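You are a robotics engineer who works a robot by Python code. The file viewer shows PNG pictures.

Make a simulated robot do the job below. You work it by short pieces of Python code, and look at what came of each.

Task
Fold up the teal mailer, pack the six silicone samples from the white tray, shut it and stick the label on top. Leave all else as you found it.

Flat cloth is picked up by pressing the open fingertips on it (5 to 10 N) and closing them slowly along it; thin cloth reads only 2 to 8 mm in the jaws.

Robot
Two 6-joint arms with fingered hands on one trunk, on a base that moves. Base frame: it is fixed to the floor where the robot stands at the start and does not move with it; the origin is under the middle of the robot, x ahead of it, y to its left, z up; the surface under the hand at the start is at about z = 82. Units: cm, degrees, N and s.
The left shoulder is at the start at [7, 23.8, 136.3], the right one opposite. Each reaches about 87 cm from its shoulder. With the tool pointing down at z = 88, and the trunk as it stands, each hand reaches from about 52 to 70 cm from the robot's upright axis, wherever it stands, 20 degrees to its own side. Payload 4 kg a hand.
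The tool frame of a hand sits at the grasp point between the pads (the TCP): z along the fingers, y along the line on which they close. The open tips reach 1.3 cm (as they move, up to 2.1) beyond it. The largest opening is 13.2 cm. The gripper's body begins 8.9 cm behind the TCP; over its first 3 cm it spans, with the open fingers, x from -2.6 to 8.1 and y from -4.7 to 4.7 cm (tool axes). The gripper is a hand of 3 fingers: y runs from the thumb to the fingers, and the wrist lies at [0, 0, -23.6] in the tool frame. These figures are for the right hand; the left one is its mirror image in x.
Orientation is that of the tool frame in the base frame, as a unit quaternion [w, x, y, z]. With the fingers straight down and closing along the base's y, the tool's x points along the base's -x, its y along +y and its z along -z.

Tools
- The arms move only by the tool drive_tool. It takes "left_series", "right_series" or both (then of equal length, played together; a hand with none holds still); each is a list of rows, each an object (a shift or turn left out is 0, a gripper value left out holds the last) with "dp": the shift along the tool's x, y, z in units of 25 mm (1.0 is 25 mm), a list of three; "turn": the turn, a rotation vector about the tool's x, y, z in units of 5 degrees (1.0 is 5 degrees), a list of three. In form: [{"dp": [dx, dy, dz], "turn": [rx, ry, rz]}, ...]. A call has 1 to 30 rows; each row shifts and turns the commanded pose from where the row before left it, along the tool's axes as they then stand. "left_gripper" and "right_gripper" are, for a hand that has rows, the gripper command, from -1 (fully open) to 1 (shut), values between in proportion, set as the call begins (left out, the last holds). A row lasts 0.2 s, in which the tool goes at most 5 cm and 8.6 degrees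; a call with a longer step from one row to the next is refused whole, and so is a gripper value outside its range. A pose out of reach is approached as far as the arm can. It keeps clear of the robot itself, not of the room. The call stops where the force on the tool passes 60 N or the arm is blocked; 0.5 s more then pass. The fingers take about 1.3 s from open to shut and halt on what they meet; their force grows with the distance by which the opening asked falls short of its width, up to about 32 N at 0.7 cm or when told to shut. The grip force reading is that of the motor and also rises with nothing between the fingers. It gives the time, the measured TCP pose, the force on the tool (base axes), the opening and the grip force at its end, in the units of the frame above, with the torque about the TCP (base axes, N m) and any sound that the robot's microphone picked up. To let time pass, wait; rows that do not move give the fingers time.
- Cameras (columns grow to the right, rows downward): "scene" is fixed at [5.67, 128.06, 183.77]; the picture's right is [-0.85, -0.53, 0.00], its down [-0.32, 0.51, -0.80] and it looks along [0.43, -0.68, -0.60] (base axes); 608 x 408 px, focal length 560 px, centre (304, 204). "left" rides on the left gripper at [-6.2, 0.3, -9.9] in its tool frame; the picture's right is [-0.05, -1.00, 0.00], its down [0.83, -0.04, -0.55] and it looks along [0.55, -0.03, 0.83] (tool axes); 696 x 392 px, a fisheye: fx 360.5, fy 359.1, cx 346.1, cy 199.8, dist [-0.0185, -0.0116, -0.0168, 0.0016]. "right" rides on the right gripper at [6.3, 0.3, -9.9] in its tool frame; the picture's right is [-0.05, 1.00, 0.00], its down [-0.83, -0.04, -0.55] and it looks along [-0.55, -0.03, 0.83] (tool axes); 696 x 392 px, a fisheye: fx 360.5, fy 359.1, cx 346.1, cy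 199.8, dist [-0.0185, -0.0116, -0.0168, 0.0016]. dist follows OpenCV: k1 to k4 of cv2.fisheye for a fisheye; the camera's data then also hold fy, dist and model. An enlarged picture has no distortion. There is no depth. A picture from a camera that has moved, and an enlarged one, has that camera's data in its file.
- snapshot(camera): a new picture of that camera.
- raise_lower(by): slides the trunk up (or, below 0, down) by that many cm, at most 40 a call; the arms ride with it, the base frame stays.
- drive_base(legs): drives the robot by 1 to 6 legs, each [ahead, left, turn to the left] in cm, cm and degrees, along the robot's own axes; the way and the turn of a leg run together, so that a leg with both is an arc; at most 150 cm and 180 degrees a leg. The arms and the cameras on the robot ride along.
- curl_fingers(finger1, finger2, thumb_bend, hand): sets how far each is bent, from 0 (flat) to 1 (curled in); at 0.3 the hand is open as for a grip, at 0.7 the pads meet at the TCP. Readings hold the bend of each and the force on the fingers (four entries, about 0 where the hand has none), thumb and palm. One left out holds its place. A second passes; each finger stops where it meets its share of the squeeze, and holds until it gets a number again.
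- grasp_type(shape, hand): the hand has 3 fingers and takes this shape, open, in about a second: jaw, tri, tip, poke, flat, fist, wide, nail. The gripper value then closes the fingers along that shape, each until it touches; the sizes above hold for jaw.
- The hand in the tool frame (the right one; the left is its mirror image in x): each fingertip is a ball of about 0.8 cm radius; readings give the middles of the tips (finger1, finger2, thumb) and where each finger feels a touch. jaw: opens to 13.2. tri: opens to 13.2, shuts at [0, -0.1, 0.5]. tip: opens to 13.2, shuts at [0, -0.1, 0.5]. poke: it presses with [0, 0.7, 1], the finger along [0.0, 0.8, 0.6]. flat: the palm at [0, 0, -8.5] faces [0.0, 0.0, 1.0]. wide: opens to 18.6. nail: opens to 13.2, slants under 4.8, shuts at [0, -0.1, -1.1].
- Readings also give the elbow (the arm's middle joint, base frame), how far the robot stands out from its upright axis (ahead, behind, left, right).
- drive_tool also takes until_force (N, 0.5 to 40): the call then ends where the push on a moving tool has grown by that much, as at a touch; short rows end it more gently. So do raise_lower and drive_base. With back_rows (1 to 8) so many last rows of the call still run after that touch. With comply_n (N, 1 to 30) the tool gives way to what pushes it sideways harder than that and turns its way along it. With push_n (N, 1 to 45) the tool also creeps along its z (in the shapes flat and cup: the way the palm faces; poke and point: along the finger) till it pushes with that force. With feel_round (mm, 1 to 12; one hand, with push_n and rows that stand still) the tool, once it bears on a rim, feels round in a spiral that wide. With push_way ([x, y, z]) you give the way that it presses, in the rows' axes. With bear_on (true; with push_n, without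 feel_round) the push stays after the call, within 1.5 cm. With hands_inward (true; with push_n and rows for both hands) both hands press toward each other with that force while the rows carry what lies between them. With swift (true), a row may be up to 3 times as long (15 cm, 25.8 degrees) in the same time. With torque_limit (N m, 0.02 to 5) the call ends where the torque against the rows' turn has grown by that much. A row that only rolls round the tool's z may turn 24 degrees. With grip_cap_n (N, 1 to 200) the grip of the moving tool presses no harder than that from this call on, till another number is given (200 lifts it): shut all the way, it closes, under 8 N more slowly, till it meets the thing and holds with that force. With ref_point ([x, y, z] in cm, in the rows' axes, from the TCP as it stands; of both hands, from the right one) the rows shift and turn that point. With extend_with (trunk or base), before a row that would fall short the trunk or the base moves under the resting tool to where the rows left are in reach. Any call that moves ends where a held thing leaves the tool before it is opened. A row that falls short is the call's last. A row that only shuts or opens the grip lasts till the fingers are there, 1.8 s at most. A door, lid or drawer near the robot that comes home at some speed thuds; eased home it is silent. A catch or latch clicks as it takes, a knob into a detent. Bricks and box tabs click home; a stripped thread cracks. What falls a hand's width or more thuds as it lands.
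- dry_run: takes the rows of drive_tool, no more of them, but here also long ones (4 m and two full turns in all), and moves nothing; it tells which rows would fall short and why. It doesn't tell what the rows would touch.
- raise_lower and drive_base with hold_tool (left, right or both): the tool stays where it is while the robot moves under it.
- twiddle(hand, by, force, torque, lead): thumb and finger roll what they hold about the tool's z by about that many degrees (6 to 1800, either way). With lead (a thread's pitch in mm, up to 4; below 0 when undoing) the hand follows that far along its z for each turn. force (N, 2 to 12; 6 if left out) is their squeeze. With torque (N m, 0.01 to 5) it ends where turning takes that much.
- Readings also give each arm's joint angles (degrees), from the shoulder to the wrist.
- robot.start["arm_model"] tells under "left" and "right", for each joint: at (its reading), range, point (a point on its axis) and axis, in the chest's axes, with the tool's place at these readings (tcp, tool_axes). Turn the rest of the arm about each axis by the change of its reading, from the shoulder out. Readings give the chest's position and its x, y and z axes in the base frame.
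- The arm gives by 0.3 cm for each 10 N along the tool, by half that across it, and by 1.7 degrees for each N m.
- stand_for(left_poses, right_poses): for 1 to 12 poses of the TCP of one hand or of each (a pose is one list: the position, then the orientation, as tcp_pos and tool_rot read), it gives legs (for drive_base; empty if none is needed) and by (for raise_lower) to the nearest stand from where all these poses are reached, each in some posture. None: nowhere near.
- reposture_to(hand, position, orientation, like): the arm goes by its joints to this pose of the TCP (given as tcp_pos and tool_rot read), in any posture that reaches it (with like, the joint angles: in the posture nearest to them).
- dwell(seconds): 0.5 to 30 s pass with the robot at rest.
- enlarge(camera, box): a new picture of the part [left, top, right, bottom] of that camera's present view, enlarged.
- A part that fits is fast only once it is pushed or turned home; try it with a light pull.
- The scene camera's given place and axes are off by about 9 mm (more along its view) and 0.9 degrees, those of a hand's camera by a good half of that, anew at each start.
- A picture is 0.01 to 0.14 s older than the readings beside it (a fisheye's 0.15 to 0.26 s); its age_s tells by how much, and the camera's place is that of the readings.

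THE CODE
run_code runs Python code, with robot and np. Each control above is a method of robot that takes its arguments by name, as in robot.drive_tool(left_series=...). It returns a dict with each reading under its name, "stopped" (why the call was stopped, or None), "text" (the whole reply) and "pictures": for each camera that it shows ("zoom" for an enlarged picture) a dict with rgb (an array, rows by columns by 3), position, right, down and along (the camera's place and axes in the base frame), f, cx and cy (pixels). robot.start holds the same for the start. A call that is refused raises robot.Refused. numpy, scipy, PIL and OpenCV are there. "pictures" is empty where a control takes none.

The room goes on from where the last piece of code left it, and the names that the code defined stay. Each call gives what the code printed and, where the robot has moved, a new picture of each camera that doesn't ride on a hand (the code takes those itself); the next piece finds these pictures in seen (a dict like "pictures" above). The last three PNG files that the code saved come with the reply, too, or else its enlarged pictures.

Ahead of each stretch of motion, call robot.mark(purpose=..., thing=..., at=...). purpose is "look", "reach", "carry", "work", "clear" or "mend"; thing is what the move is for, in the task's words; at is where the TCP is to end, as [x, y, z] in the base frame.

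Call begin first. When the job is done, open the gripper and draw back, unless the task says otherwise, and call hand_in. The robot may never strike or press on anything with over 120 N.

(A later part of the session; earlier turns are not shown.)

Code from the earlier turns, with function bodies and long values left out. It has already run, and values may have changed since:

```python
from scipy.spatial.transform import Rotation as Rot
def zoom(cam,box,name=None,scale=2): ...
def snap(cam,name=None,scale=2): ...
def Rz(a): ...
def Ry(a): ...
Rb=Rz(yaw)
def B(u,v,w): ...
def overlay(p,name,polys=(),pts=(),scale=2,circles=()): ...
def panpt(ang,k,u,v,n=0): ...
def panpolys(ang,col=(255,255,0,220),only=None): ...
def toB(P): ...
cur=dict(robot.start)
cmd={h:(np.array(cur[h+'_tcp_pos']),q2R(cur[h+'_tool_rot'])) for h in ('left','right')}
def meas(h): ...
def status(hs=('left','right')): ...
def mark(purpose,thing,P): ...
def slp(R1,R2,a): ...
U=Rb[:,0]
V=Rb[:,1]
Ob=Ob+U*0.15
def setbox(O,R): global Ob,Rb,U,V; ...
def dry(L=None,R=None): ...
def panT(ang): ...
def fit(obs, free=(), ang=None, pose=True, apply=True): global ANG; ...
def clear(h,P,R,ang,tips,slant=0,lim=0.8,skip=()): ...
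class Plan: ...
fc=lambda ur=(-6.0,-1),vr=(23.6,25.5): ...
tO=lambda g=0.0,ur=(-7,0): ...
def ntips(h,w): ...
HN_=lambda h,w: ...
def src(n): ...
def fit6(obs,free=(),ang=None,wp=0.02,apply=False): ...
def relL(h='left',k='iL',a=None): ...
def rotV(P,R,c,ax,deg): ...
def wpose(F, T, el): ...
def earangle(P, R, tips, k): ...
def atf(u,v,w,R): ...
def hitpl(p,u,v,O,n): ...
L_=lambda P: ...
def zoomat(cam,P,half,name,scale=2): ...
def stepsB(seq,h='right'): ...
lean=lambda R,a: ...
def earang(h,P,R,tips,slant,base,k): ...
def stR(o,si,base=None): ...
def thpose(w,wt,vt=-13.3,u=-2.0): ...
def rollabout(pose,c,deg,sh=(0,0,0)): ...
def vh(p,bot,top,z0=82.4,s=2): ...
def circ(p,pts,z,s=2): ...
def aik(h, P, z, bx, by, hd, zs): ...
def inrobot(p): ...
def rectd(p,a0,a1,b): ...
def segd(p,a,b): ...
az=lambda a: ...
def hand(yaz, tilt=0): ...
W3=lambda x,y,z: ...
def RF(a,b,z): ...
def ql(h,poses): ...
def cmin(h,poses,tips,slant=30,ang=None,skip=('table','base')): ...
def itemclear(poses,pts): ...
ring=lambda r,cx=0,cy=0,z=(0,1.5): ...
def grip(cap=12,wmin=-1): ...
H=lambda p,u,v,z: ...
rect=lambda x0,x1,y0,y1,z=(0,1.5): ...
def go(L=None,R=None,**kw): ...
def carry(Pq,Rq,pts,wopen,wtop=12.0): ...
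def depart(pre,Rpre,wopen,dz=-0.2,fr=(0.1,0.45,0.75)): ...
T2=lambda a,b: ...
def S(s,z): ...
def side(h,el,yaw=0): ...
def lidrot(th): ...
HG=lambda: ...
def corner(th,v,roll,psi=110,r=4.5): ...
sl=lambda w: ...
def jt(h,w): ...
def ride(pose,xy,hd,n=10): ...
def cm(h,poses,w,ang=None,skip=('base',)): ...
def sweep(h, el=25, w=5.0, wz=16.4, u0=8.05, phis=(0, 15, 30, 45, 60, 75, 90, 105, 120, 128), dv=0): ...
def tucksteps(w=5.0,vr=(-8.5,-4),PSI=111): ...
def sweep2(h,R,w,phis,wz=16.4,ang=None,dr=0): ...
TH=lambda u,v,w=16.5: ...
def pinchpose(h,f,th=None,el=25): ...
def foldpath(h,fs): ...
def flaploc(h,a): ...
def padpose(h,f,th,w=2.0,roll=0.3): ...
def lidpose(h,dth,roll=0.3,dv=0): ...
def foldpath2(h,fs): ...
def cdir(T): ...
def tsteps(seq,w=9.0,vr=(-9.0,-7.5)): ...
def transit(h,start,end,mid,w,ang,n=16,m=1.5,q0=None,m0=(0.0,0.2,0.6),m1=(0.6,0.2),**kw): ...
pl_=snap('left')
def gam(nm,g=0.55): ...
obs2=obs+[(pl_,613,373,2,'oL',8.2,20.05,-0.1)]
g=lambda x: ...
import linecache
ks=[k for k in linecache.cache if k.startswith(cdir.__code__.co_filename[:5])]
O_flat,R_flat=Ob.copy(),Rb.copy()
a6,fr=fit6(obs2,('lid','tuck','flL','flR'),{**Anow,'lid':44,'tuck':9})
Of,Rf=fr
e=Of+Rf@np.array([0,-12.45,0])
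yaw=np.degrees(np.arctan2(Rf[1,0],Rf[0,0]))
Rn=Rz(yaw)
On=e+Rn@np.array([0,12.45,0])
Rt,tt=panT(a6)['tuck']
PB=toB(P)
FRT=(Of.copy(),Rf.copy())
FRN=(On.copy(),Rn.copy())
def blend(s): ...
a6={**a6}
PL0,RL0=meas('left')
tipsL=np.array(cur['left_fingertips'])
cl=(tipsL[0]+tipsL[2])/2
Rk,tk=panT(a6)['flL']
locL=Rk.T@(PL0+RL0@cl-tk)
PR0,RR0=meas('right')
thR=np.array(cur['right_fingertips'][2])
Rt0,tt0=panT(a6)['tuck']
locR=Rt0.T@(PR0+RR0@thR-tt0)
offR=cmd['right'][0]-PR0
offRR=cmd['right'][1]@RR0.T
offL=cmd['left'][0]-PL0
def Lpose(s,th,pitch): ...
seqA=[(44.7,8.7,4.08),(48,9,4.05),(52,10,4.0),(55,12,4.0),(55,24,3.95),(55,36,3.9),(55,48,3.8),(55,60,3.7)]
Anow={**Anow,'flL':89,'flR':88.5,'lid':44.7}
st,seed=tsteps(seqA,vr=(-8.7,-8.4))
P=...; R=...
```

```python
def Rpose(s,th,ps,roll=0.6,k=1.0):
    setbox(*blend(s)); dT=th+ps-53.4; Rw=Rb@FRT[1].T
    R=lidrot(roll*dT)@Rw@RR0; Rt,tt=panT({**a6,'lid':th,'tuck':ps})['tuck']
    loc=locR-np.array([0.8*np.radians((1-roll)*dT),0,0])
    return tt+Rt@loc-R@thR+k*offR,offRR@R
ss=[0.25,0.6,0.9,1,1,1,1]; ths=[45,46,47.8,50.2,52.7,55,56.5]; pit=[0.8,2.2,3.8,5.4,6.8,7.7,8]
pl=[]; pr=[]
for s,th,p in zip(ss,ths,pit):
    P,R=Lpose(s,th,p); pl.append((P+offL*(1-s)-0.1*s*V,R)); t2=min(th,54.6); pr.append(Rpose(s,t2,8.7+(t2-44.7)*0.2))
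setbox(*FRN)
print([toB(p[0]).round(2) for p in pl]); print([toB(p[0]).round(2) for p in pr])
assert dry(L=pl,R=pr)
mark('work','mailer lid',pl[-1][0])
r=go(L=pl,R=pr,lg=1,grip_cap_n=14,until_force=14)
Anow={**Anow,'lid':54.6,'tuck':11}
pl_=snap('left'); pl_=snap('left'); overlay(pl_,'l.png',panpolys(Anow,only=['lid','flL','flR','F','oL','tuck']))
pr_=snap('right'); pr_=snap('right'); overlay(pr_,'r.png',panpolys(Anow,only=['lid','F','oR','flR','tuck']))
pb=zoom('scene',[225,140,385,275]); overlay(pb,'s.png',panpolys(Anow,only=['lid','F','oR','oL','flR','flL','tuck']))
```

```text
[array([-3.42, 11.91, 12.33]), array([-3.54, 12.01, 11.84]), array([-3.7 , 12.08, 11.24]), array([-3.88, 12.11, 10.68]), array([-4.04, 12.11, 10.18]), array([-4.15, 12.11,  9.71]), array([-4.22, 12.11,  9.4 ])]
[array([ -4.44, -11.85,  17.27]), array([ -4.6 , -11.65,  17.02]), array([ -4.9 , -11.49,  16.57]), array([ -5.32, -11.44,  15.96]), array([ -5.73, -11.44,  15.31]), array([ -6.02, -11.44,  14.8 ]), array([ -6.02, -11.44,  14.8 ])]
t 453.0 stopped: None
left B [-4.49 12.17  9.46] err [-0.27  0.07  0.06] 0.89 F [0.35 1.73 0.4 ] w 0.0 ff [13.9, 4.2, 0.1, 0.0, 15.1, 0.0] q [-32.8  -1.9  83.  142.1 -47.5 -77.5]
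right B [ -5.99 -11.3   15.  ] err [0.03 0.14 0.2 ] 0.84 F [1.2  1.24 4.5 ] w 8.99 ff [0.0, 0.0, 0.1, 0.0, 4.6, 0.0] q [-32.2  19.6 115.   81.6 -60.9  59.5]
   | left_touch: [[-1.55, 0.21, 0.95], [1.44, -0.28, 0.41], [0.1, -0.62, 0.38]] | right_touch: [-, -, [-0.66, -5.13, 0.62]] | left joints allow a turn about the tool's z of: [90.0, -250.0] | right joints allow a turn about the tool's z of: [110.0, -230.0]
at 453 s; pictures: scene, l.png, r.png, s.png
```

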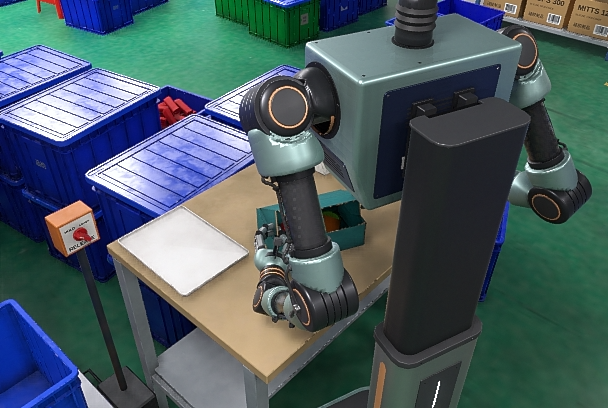

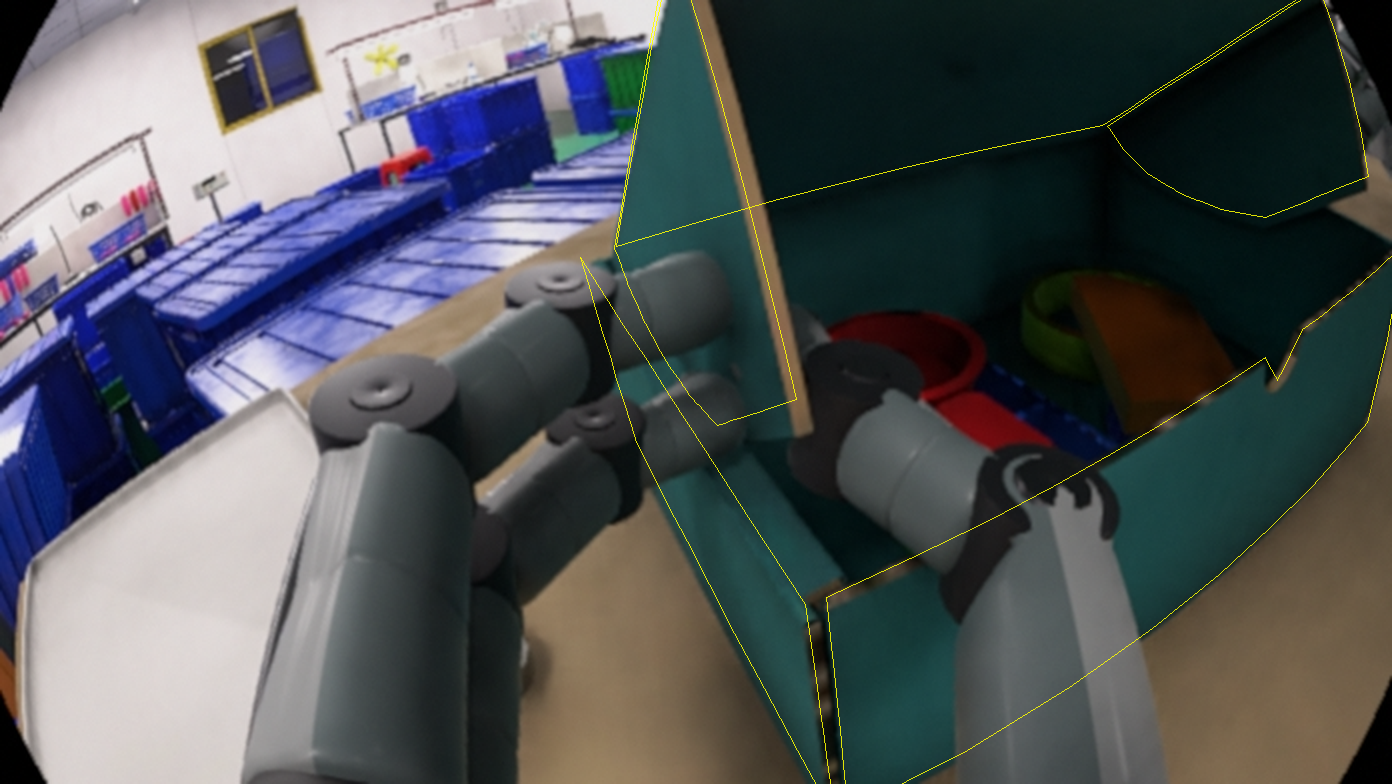

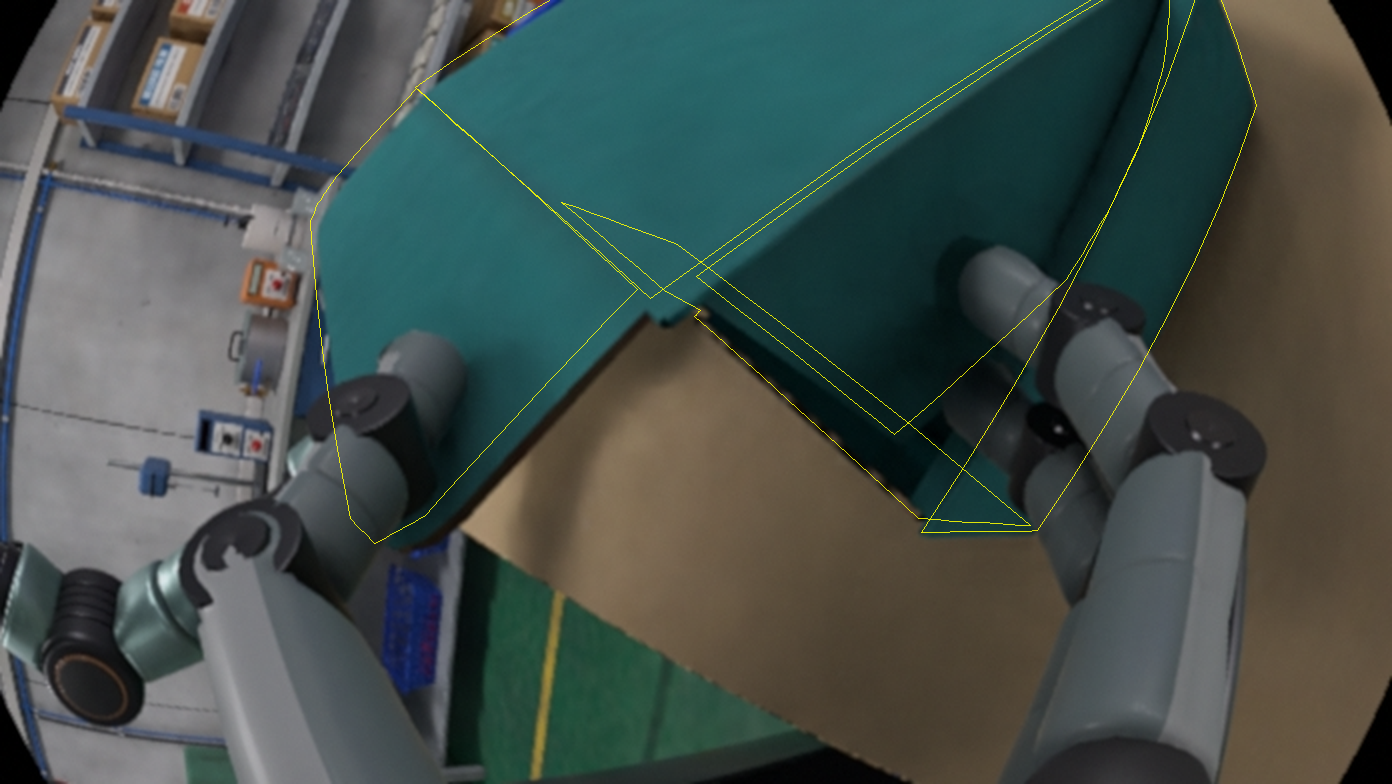

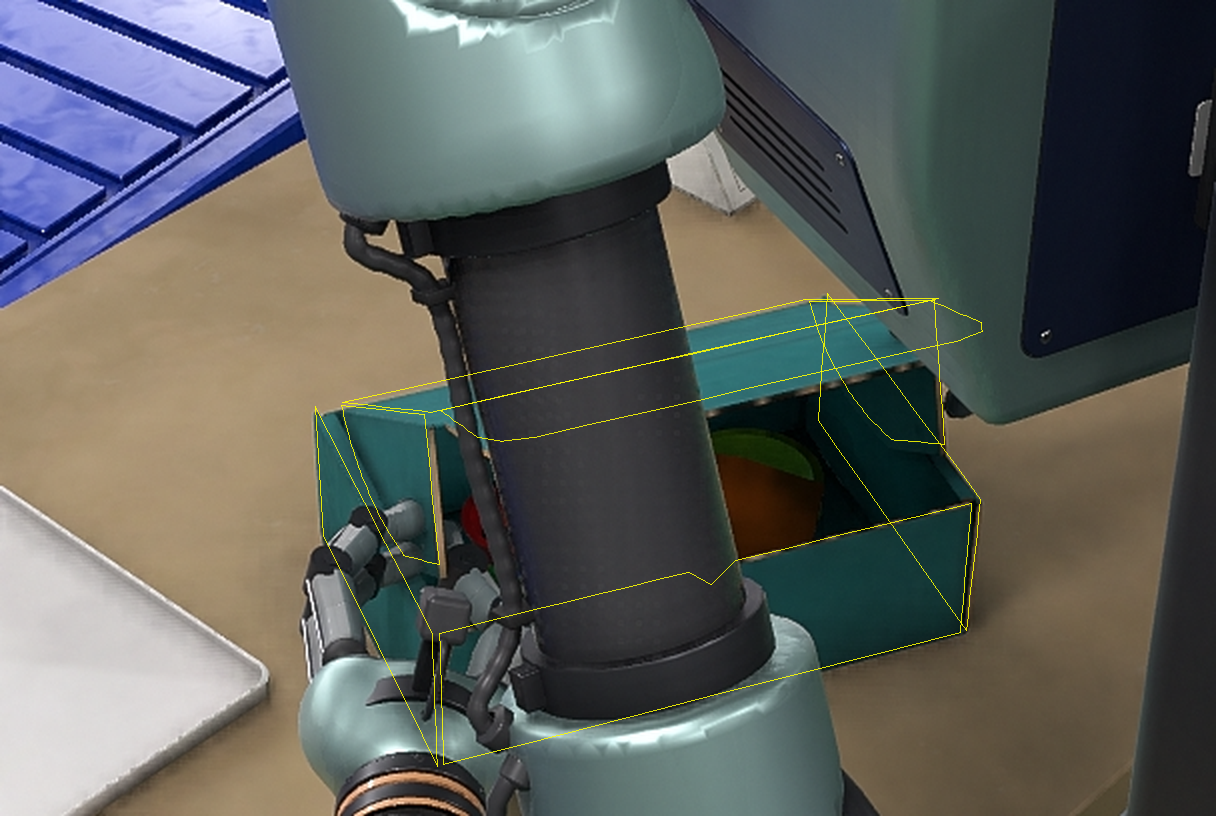

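```python
obs3=[(pl_,1368,190,2,'flR',28.5,-17.85,0),(pl_,1265,228,2,'flR',22.4,-17.85,0),(pl_,1105,126,2,'lid',15.75,-11.3,0),(pl_,1274,390,2,'F',-14.5,0,0),(pl_,803,434,2,'flL',28.5,17.85,0),(pl_,812,600,2,'F',-15.5,12.2,0),
(pr_,663,322,2,'lid',31.4,-11.45,0),(pr_,921,535,2,'oR',-8.2,-20.05,-0.1),(pr_,1256,104,2,'base',8.2,-12.5,-0.1),(pr_,428,98,2,'lid',31.5,11.2,-0.1),(pr_,318,222,2,'tuck',38.1,9.8,-0.1),(pr_,410,548,2,'tuck',37.0,-10.85,0),
(pb,966,630,2,'base',-8.2,-12.45,-0.1),(pb,983,502,2,'oR',-8.2,-20.05,-0.1),(pb,317,415,2,'oL',8.2,20.05,-0.1),(pb,429,428,2,'lid',30.75,11.4,0),(pb,441,576,2,'flL',28.5,17.85,0),(pb,942,455,2,'flR',28.5,-17.85,0)]
a7,fr7=fit6(obs3,('lid','tuck','flL','flR'),Anow)
a7=fit(obs3,('lid','tuck','flL','flR'),ang=Anow,apply=True)
Anow={**Anow,'lid':a7['lid'],'tuck':a7['tuck']}
P,R=meas('left'); print([toB(P+R@np.array(t)).round(2) for t in cur['left_fingertips']],clear('left',P,R,Anow,cur['left_fingertips'],38,1.5))
Rt,tt=panT(Anow)['tuck']; P,R=meas('right'); print('thumb in tuck',Rt.T@(P+R@np.array(cur['right_fingertips'][2])-tt)-[31.5,0,0])
z1=zoom('left',[280,140,450,310],'a.png',1.4); gam('a.png')
print(cur['left_torque'],cur['right_torque'])
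```

```text
dpose [ 0.01 -0.07 -0.08 -0.54 -0.33 -0.15] {'lid': 56.4, 'tuck': 7.3, 'flL': 89.7, 'flR': 90.0} res [0.06 0.15 0.09 0.12 0.09 0.26 0.03 0.03 0.16 0.13 0.15 0.17 0.22 0.08 0.28 0.08 0.09 0.03]
dpose [-0.06  0.04  0.  ] {'lid': 56.8, 'tuck': 7.1, 'flL': 89.4, 'flR': 89.3} res [0.09 0.1  0.09 0.22 0.03 0.23 0.13 0.02 0.19 0.26 0.1  0.2  0.27 0.09 0.37 0.06 0.03 0.07]
[array([-4.06, 12.31, 10.81]), array([-3.96, 12.38,  8.26]), array([-4.24, 10.84,  9.2 ])] {'F': ('thm', -0.13), 'flL': ('f1tip', -0.15), 'eFL': ('f2tip', 0.26), 'oL': ('f2tip', -0.38), 'sL': ('f2tip', -0.57), 'iL': ('f2tip', -0.27)}
thumb in tuck [ 3.82 -8.45 -0.95]
[-0.3, -0.04, 0.12] [0.1, 0.05, -0.06]
at 453 s; pictures: a.png
```

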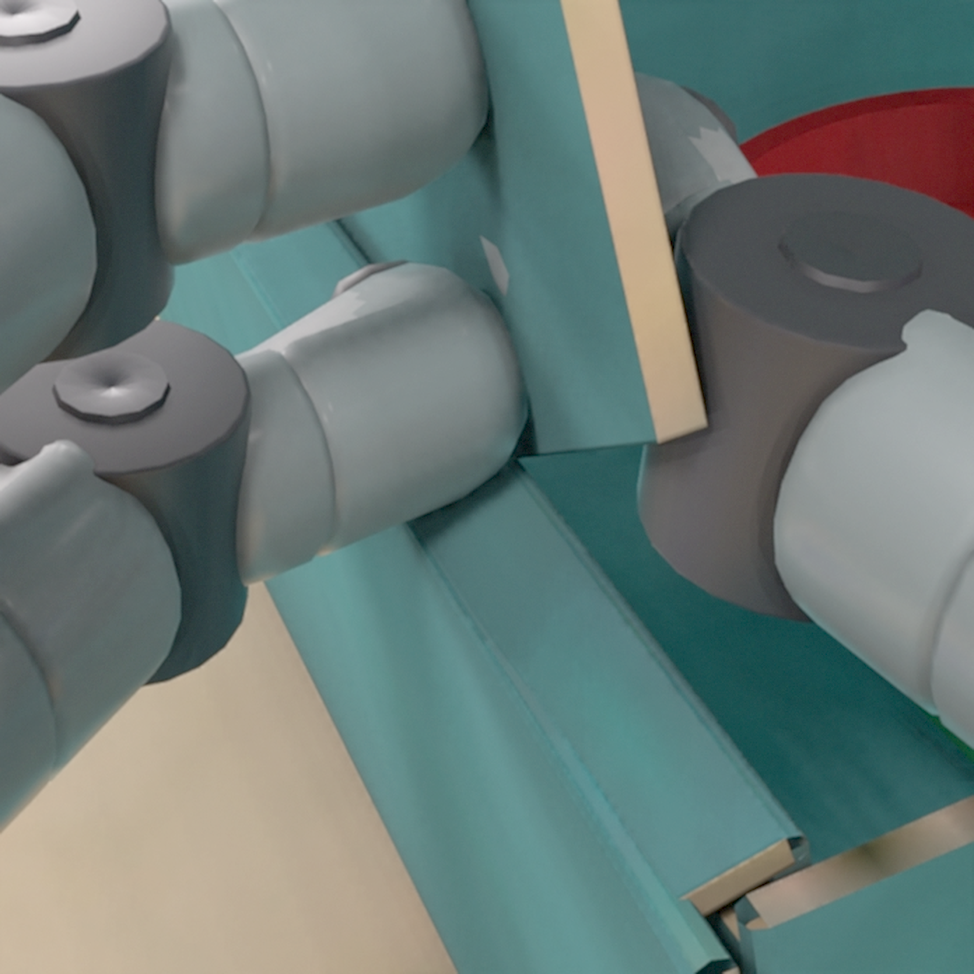

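```python
PR0,RR0=meas('right'); thR=np.array(cur['right_fingertips'][2]); Rt0,tt0=panT(Anow)['tuck']; locR=Rt0.T@(PR0+RR0@thR-tt0); T00=Anow['lid']+Anow['tuck']
offR=cmd['right'][0]-PR0; offRR=cmd['right'][1]@RR0.T
def Rpose(th,ps,k=1.0,roll=0.65):
    dT=th+ps-T00; R=lidrot(roll*dT)@RR0; Rt,tt=panT({**Anow,'lid':th,'tuck':ps})['tuck']
    loc=locR-np.array([0.8*np.radians((1-roll)*dT),0,0])
    return tt+Rt@loc-R@thR+k*offR,offRR@R
sq=[(57.2,9,1.2),(57.6,14,1.6),(57.8,21,2),(57.8,28,2.3),(57.8,34,2.4),(57.8,37,2.4)]
pr=[Rpose(*s) for s in sq]
PL,RL=cmd['left']; pl=[(PL+np.array([0,0,-0.3*s])-0.08*s*U,RL) for s in (0.5,1,1,1,1,1)]
ql('right',pr+[Rpose(57.8,62,2.4)]); cm('right',pr+[Rpose(57.8,62,2.4)],9.0,ang={**Anow,'lid':57.8},skip=('base','tuck'))
assert dry(L=pl,R=pr)
mark('work','lid tuck',pr[-1][0])
r=go(L=pl,R=pr,lg=1,grip_cap_n=28)
a={**Anow,'lid':57.8,'tuck':37}
pl_=snap('left'); pl_=snap('left'); overlay(pl_,'l.png',panpolys(a,only=['lid','flL','flR','F','oL','tuck']))
pr_=snap('right'); pr_=snap('right'); overlay(pr_,'r.png',panpolys(a,only=['lid','F','oR','flR','tuck']))
pb=zoom('scene',[225,140,385,275]); overlay(pb,'s.png',panpolys(a,only=['lid','F','oR','oL','flR','flL','tuck']))
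```

```text
right q range [-35.  15. 104.  81. -60.   2.] [-32.  19. 114. 102. -51.  57.] max jump [ 1.  2.  6. 11.  2. 27.] err 0.01 q1 margin 21.9
right clear {'flR': (0, 'f1tip', 1.1), 'oR': (3, 'f2tip', 1.27), 'sR': (2, 'f2tip', 1.25), 'iR': (2, 'f2tip', 1.71), 'lid': (6, 'f1tip', 1.39)}
t 454.7 stopped: None
left B [-4.26 12.03  9.37] err [-0.02 -0.03  0.27] 0.83 F [-0.14  2.24  4.5 ] w 0.0 ff [23.0, 16.1, 0.0, 0.0, 28.3, 0.0] q [-32.7  -1.9  82.8 142.  -47.5 -77.1]
right B [ -5.47 -11.42  13.75] err [0.28 0.25 0.27] 1.14 F [1.27 1.66 9.  ] w 9.02 ff [0.0, 0.0, 0.1, 0.0, 7.5, 0.0] q [-35.4  16.8 110.1  91.5 -53.   28.4]
   | left_touch: [[-1.52, 0.19, 0.89], [1.4, -0.21, 0.43], [0.13, -0.61, 0.36]] | right_touch: [-, -, [-0.41, -4.87, 0.74]] | left joints allow a turn about the tool's z of: [90.0, -250.0] | right joints allow a turn about the tool's z of: [140.0, -200.0]
at 455 s; pictures: scene, l.png, r.png, s.png
```

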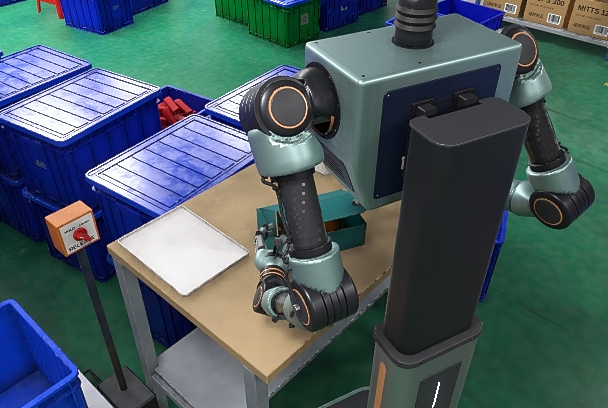

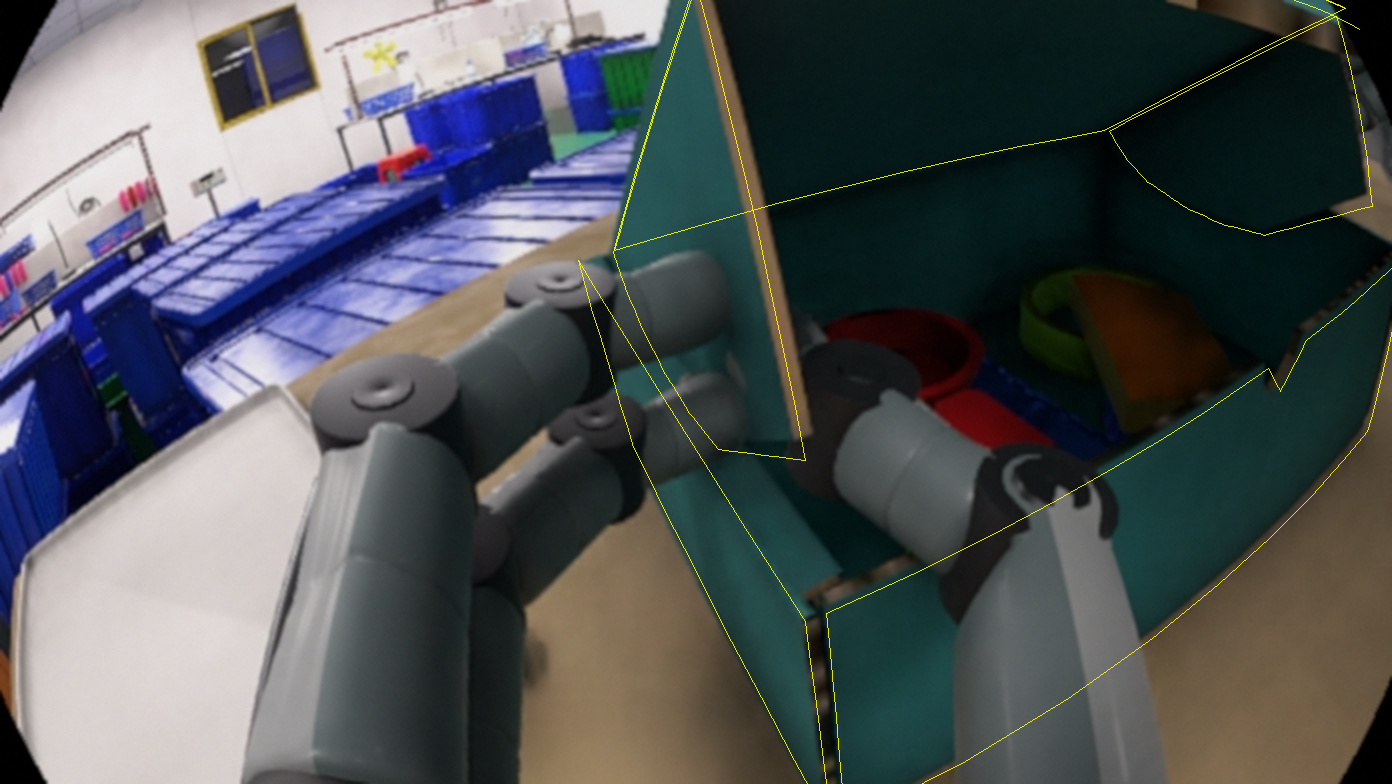

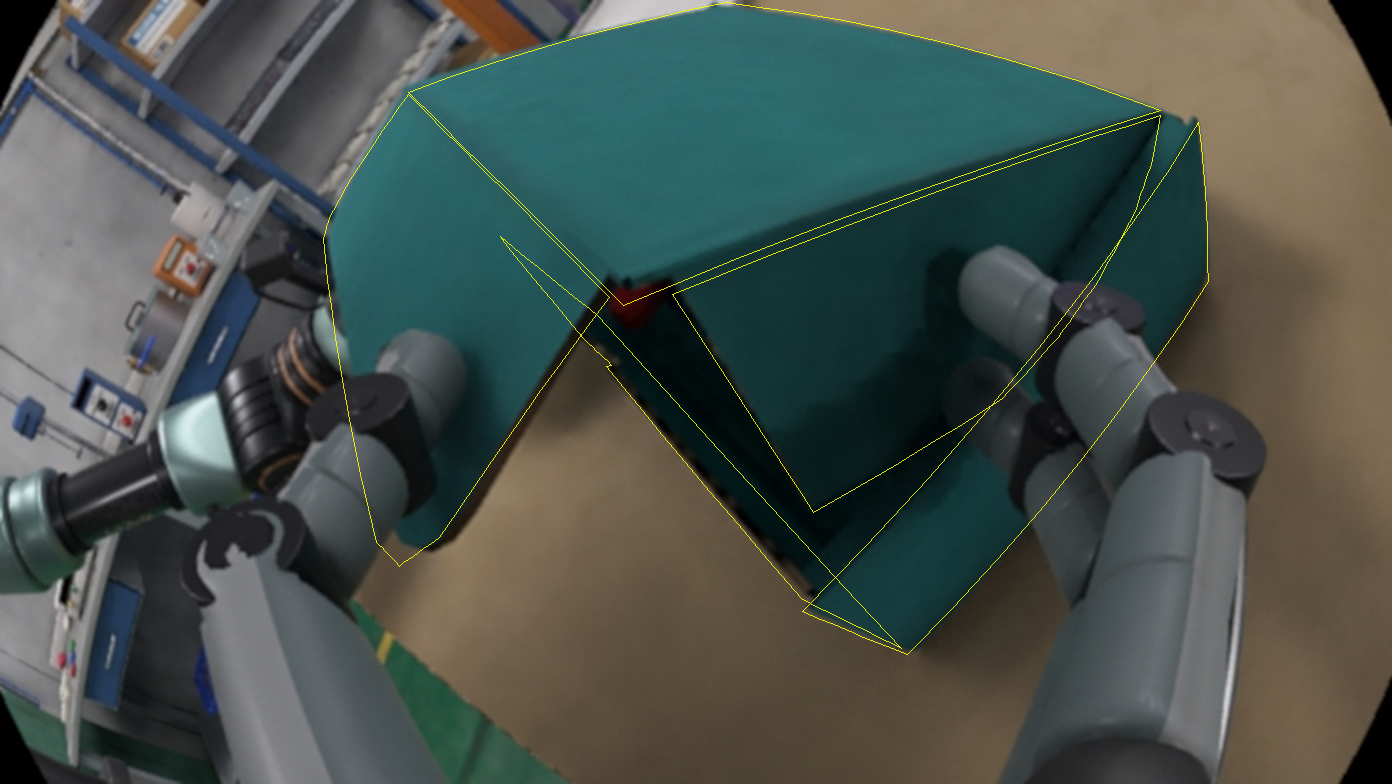

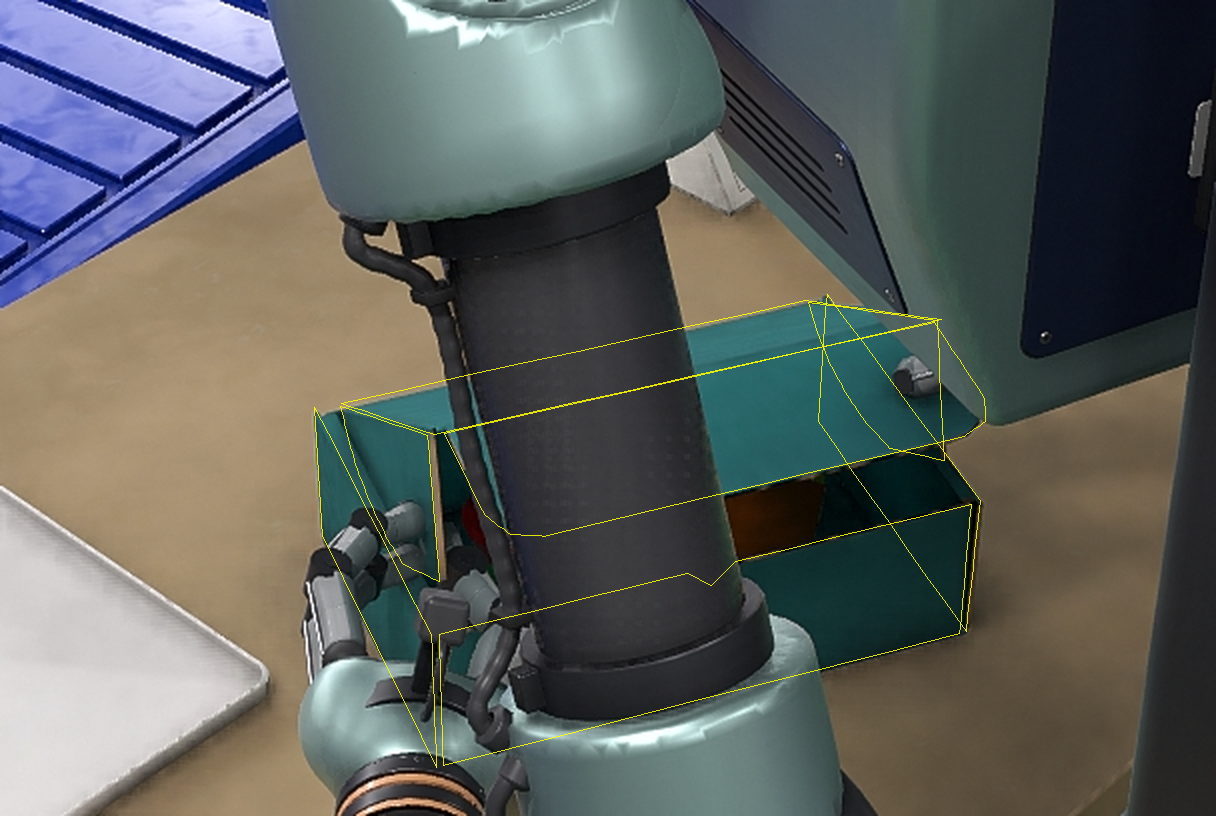

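```python
sq=[(57,45,1.7),(57,54,1.6),(57,63,1.5),(57,71,1.5),(57,75,1.5)]
pr=[Rpose(*s) for s in sq]
ql('right',pr); cm('right',pr,9.0,ang={**Anow,'lid':57},skip=('base','tuck'))
print(clear('left',*meas('left'),{**Anow,'tuck':78},cur['left_fingertips'],38,5).get('tuck'))
assert dry(R=pr)
mark('work','lid tuck',pr[-1][0])
r=go(R=pr); status(['left'])
a={**Anow,'lid':57,'tuck':75}
pl_=snap('left'); overlay(pl_,'l.png',panpolys(a,only=['lid','flL','flR','F','oL','tuck']))
pr_=snap('right'); pr_=snap('right'); overlay(pr_,'r.png',panpolys(a,only=['lid','F','oR','flR','tuck']))
pb=zoom('scene',[225,140,385,275]); overlay(pb,'s.png',panpolys(a,only=['lid','F','oR','oL','flR','flL','tuck']))
print(Rb.T@np.array(cur['right_wrist_force']))
```

```text
right q range [-35.  14. 101.  93. -52. -10.] [-34.  17. 109. 107. -51.  22.] max jump [ 1.  1.  2.  4.  1. 10.] err 0.0 q1 margin 20.9
right clear {'lid': (2, 'f1tip', 1.26), 'flR': (0, 'f1tip', 1.17), 'oR': (0, 'f2tip', 1.66), 'sR': (0, 'f2tip', 1.61)}
('thPIP', 1.92)
t 456.2 stopped: None
right B [ -4.28 -11.42  13.49] err [0.07 0.13 0.19] 1.13 F [-0.61  2.39  6.  ] w 8.99 ff [0.1, 0.1, 0.1, 0.0, 6.0, 0.0] q [-34.2  13.6 101.4 108.1 -52.3 -10.4]
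   | left_touch: [[-1.56, 0.23, 0.95], [1.38, -0.24, 0.59], [0.09, -0.58, 0.37]] | right_touch: [-, -, [-0.39, -4.89, 0.71]] | right joints allow a turn about the tool's z of: [180.0, -160.0]
t 456.2 stopped: None
left B [-4.27 12.02  9.37] err [-0.03 -0.04  0.27] 0.83 F [1.27 1.66 3.7 ] w 0.0 ff [22.2, 14.3, 0.1, 0.0, 28.3, 0.0] q [-32.7  -1.9  82.8 142.  -47.5 -77. ]
   | left_touch: [[-1.56, 0.23, 0.95], [1.38, -0.24, 0.59], [0.09, -0.58, 0.37]] | right_touch: [-, -, [-0.39, -4.89, 0.71]] | right joints allow a turn about the tool's z of: [180.0, -160.0]
[-0.61  2.39  6.  ]
at 456 s; pictures: scene, l.png, r.png, s.png
```

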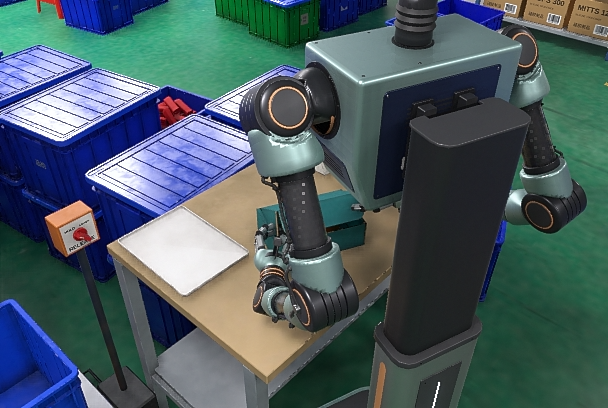

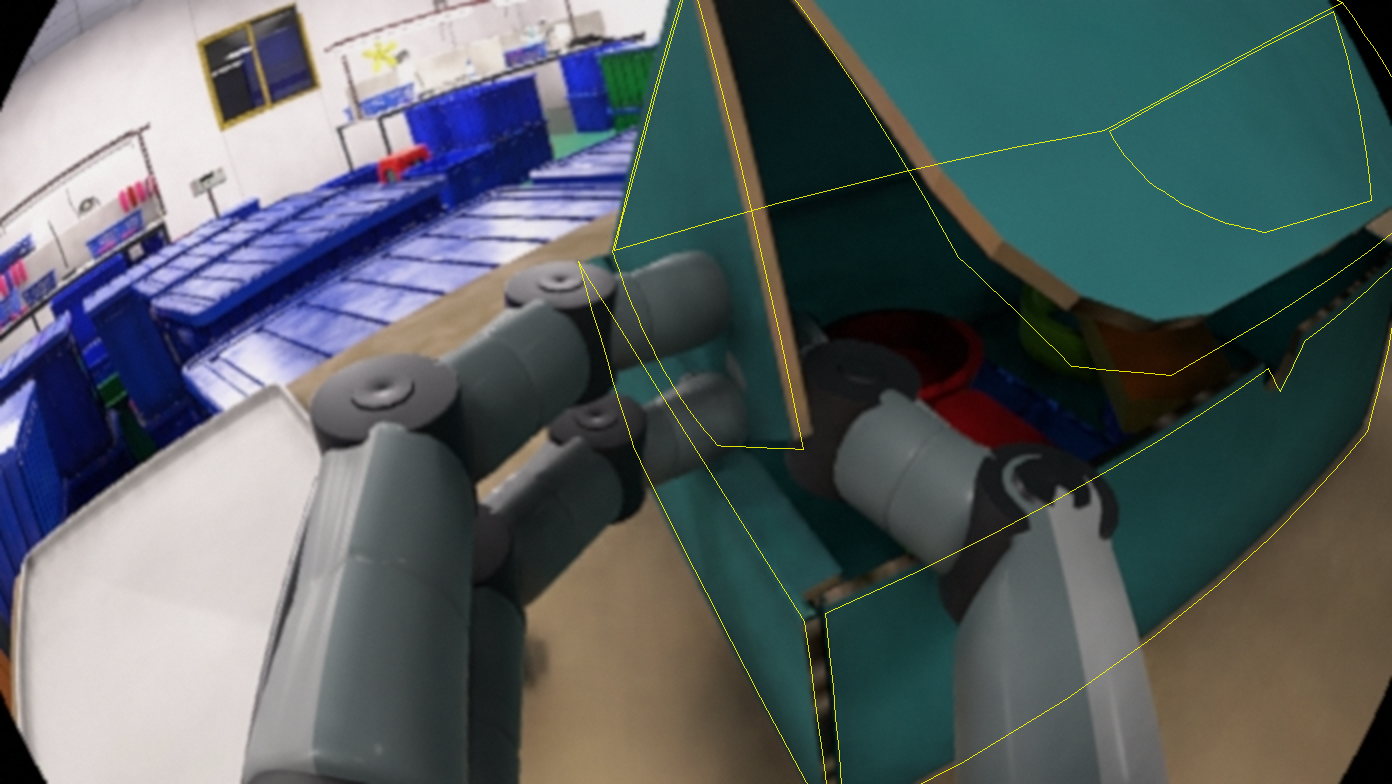

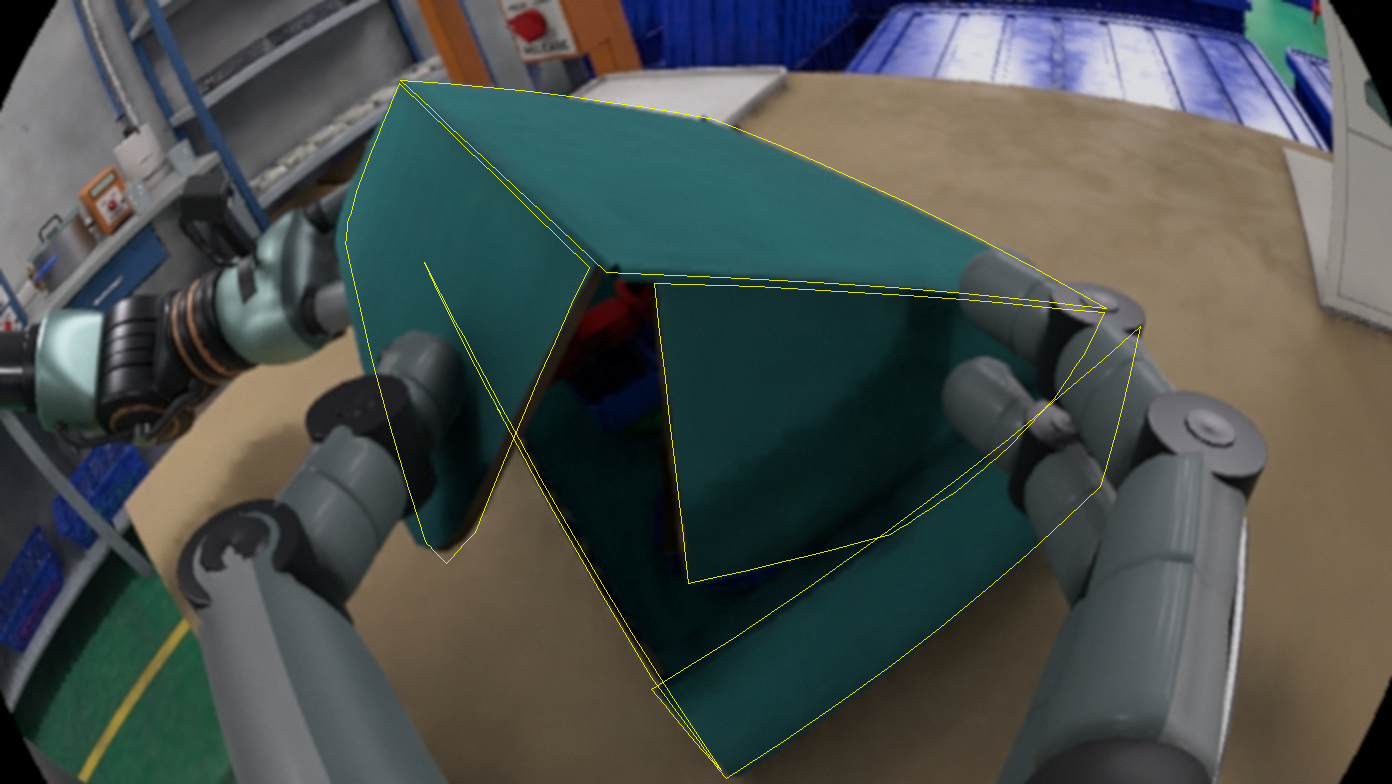

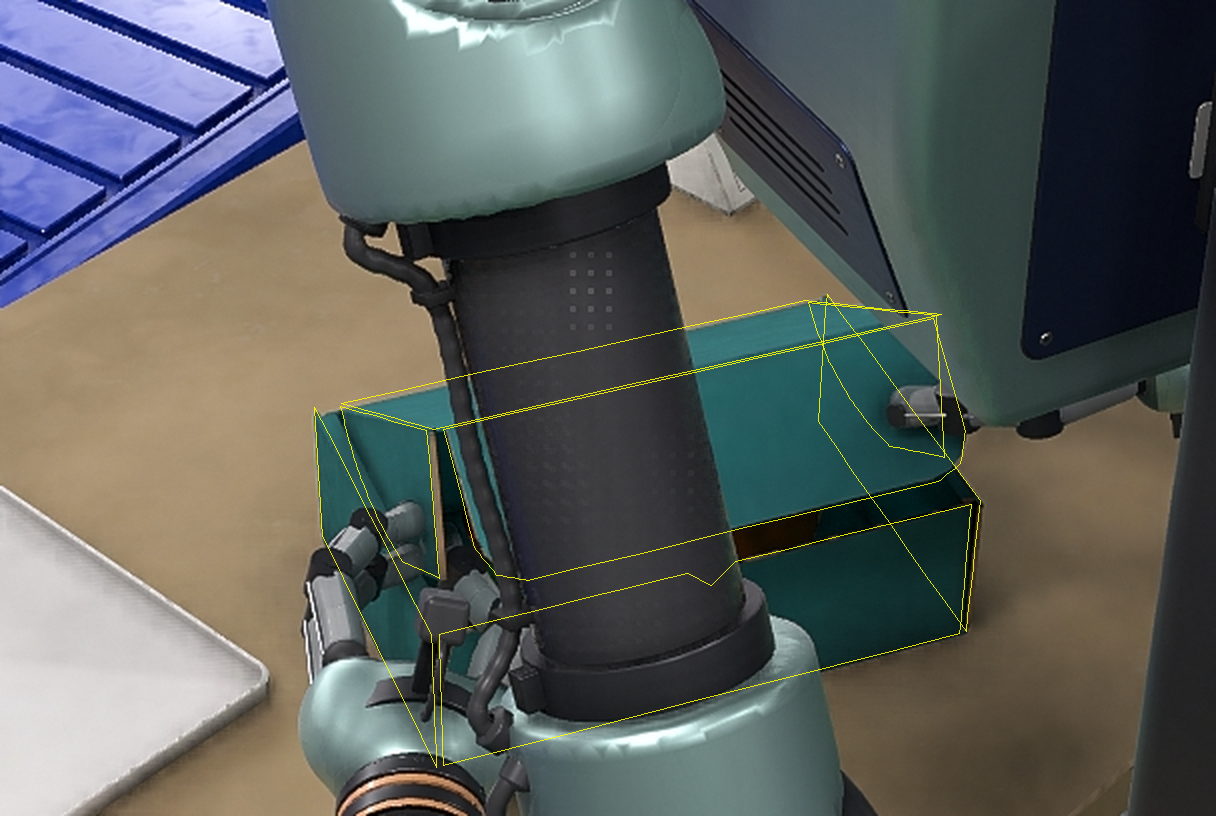

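```python
obs4=[(pl_,1274,392,2,'F',-14.5,0,0),(pl_,803,434,2,'flL',28.5,17.85,0),(pl_,812,600,2,'F',-15.5,12.2,0),(pl_,998,252,2,'tuck',36.5,11,0),(pl_,1076,300,2,'tuck',37.8,10.4,0),
(pr_,612,272,2,'lid',31.4,-11.45,0),(pr_,655,688,2,'oR',-8.2,-20.05,-0.1),(pr_,727,776,2,'base',-8.2,-12.5,-0.1),(pr_,402,82,2,'lid',31.5,11.2,-0.1),(pr_,689,582,2,'flR',28.5,-17.85,0),(pr_,438,550,2,'tuck',37.8,-10.4,0),
(pb,966,630,2,'base',-8.2,-12.45,-0.1),(pb,983,502,2,'oR',-8.2,-20.05,-0.1),(pb,317,415,2,'oL',8.2,20.05,-0.1),(pb,429,428,2,'lid',30.75,11.4,0),(pb,441,576,2,'flL',28.5,17.85,0)]
a8=fit(obs4,('lid','tuck'),ang={**Anow,'tuck':72},apply=True)
Anow={**Anow,'lid':a8['lid'],'tuck':a8['tuck']}
Rt,tt=panT(Anow)['tuck']; P,R=meas('right'); print('thumb in tuck',Rt.T@(P+R@np.array(cur['right_fingertips'][2])-tt)-[31.5,0,0],(Rb.T@R).T.round(2))
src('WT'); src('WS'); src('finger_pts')
t=''.join(linecache.cache[Plan.solve.__code__.co_filename][2]); print(t[:5200])
```

```text
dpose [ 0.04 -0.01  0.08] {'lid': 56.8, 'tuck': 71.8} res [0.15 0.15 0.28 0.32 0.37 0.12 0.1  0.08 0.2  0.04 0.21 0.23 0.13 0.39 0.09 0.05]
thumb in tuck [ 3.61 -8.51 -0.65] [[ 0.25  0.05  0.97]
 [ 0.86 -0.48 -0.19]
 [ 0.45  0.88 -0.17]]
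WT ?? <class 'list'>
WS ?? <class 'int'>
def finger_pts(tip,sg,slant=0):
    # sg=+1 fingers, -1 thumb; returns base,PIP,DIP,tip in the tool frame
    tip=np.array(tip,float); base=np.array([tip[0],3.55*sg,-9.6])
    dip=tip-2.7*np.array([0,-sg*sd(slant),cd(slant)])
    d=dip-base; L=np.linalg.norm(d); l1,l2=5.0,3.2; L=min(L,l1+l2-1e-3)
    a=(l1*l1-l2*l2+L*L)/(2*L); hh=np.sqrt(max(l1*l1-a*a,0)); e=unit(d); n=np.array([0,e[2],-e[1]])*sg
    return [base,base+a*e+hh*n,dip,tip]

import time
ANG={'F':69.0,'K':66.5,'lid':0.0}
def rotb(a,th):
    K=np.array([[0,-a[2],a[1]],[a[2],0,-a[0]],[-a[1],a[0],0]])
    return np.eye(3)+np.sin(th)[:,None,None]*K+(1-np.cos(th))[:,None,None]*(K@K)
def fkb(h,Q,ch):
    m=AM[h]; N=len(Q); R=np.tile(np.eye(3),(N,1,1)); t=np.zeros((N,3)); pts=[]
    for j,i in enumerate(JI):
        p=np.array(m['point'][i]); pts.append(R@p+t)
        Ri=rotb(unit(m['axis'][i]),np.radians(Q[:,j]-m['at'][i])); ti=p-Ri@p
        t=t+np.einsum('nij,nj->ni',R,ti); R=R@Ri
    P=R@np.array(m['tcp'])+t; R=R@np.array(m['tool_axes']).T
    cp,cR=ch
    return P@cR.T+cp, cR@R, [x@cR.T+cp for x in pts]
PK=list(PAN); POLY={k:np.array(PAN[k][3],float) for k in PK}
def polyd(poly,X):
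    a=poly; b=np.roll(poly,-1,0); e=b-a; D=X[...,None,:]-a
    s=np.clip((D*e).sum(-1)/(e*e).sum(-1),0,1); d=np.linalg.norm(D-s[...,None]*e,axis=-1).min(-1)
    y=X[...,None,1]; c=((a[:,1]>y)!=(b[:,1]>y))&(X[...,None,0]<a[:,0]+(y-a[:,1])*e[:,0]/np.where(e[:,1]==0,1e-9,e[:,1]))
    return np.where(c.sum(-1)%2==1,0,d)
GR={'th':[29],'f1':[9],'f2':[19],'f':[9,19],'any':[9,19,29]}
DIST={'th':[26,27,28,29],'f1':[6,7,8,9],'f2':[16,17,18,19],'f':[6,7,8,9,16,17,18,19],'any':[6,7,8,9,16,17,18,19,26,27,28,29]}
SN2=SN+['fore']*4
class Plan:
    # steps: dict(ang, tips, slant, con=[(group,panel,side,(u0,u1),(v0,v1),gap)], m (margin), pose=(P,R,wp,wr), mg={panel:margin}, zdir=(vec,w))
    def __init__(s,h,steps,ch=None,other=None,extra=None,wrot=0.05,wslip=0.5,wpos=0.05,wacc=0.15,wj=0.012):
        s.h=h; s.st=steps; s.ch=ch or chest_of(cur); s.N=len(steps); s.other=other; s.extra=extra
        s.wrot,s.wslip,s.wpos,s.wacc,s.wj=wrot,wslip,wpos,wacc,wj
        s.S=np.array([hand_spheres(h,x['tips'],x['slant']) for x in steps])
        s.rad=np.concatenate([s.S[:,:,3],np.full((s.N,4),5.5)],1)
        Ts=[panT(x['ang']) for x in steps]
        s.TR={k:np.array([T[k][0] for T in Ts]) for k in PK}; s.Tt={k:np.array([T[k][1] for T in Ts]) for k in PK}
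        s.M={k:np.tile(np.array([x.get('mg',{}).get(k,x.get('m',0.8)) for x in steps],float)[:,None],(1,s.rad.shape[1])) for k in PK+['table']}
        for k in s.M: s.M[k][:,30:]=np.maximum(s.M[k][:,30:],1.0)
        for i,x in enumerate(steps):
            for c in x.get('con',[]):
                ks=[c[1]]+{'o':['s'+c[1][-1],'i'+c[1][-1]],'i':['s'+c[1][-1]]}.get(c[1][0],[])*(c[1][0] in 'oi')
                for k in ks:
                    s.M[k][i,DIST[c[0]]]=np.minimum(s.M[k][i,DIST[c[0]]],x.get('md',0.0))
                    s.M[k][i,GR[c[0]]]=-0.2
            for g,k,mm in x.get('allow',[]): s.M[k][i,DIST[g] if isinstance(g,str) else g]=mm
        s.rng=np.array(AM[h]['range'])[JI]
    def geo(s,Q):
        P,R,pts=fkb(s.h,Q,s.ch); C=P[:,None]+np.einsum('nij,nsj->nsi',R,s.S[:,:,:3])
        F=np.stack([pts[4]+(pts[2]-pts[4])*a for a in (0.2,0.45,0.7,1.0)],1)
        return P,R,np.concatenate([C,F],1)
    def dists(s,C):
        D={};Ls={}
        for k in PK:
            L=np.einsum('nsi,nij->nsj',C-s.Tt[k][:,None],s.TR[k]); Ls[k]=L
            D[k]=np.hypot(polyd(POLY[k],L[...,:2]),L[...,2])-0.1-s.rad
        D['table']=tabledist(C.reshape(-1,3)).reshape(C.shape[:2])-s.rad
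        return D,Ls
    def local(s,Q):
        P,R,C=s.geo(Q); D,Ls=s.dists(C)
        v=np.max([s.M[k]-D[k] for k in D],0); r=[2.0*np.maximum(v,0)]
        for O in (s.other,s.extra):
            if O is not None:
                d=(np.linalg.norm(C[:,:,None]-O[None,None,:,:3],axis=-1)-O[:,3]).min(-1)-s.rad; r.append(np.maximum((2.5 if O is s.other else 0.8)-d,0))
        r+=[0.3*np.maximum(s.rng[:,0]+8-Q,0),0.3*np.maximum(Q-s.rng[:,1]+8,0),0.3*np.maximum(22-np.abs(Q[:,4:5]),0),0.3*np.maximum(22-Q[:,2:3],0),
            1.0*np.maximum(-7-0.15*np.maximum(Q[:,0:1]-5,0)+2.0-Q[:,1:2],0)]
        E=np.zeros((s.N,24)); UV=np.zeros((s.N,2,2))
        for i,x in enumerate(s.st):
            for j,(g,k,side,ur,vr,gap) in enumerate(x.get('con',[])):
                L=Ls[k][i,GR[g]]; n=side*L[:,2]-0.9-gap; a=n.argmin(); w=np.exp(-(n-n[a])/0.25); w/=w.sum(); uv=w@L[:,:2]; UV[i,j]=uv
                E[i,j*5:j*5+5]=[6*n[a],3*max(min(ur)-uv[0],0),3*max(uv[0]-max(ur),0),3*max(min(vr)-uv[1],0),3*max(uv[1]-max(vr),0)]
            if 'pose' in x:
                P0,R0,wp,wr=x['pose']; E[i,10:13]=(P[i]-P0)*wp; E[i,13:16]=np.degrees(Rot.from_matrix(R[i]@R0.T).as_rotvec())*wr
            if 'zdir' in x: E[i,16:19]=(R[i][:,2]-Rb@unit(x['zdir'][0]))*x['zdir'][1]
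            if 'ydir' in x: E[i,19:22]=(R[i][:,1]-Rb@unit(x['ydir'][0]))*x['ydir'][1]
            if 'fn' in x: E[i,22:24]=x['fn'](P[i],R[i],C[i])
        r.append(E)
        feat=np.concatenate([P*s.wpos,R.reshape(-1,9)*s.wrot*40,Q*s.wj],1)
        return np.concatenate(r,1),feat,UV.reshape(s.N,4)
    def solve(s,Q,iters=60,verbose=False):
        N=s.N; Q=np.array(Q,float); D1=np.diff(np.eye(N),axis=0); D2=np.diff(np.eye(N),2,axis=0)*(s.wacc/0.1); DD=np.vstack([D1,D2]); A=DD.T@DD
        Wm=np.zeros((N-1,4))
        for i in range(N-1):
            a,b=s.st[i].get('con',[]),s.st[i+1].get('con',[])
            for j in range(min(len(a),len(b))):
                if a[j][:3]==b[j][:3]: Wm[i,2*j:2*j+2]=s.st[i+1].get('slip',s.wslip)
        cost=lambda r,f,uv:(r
at 456 s; pictures: none, as the robot has not moved
```

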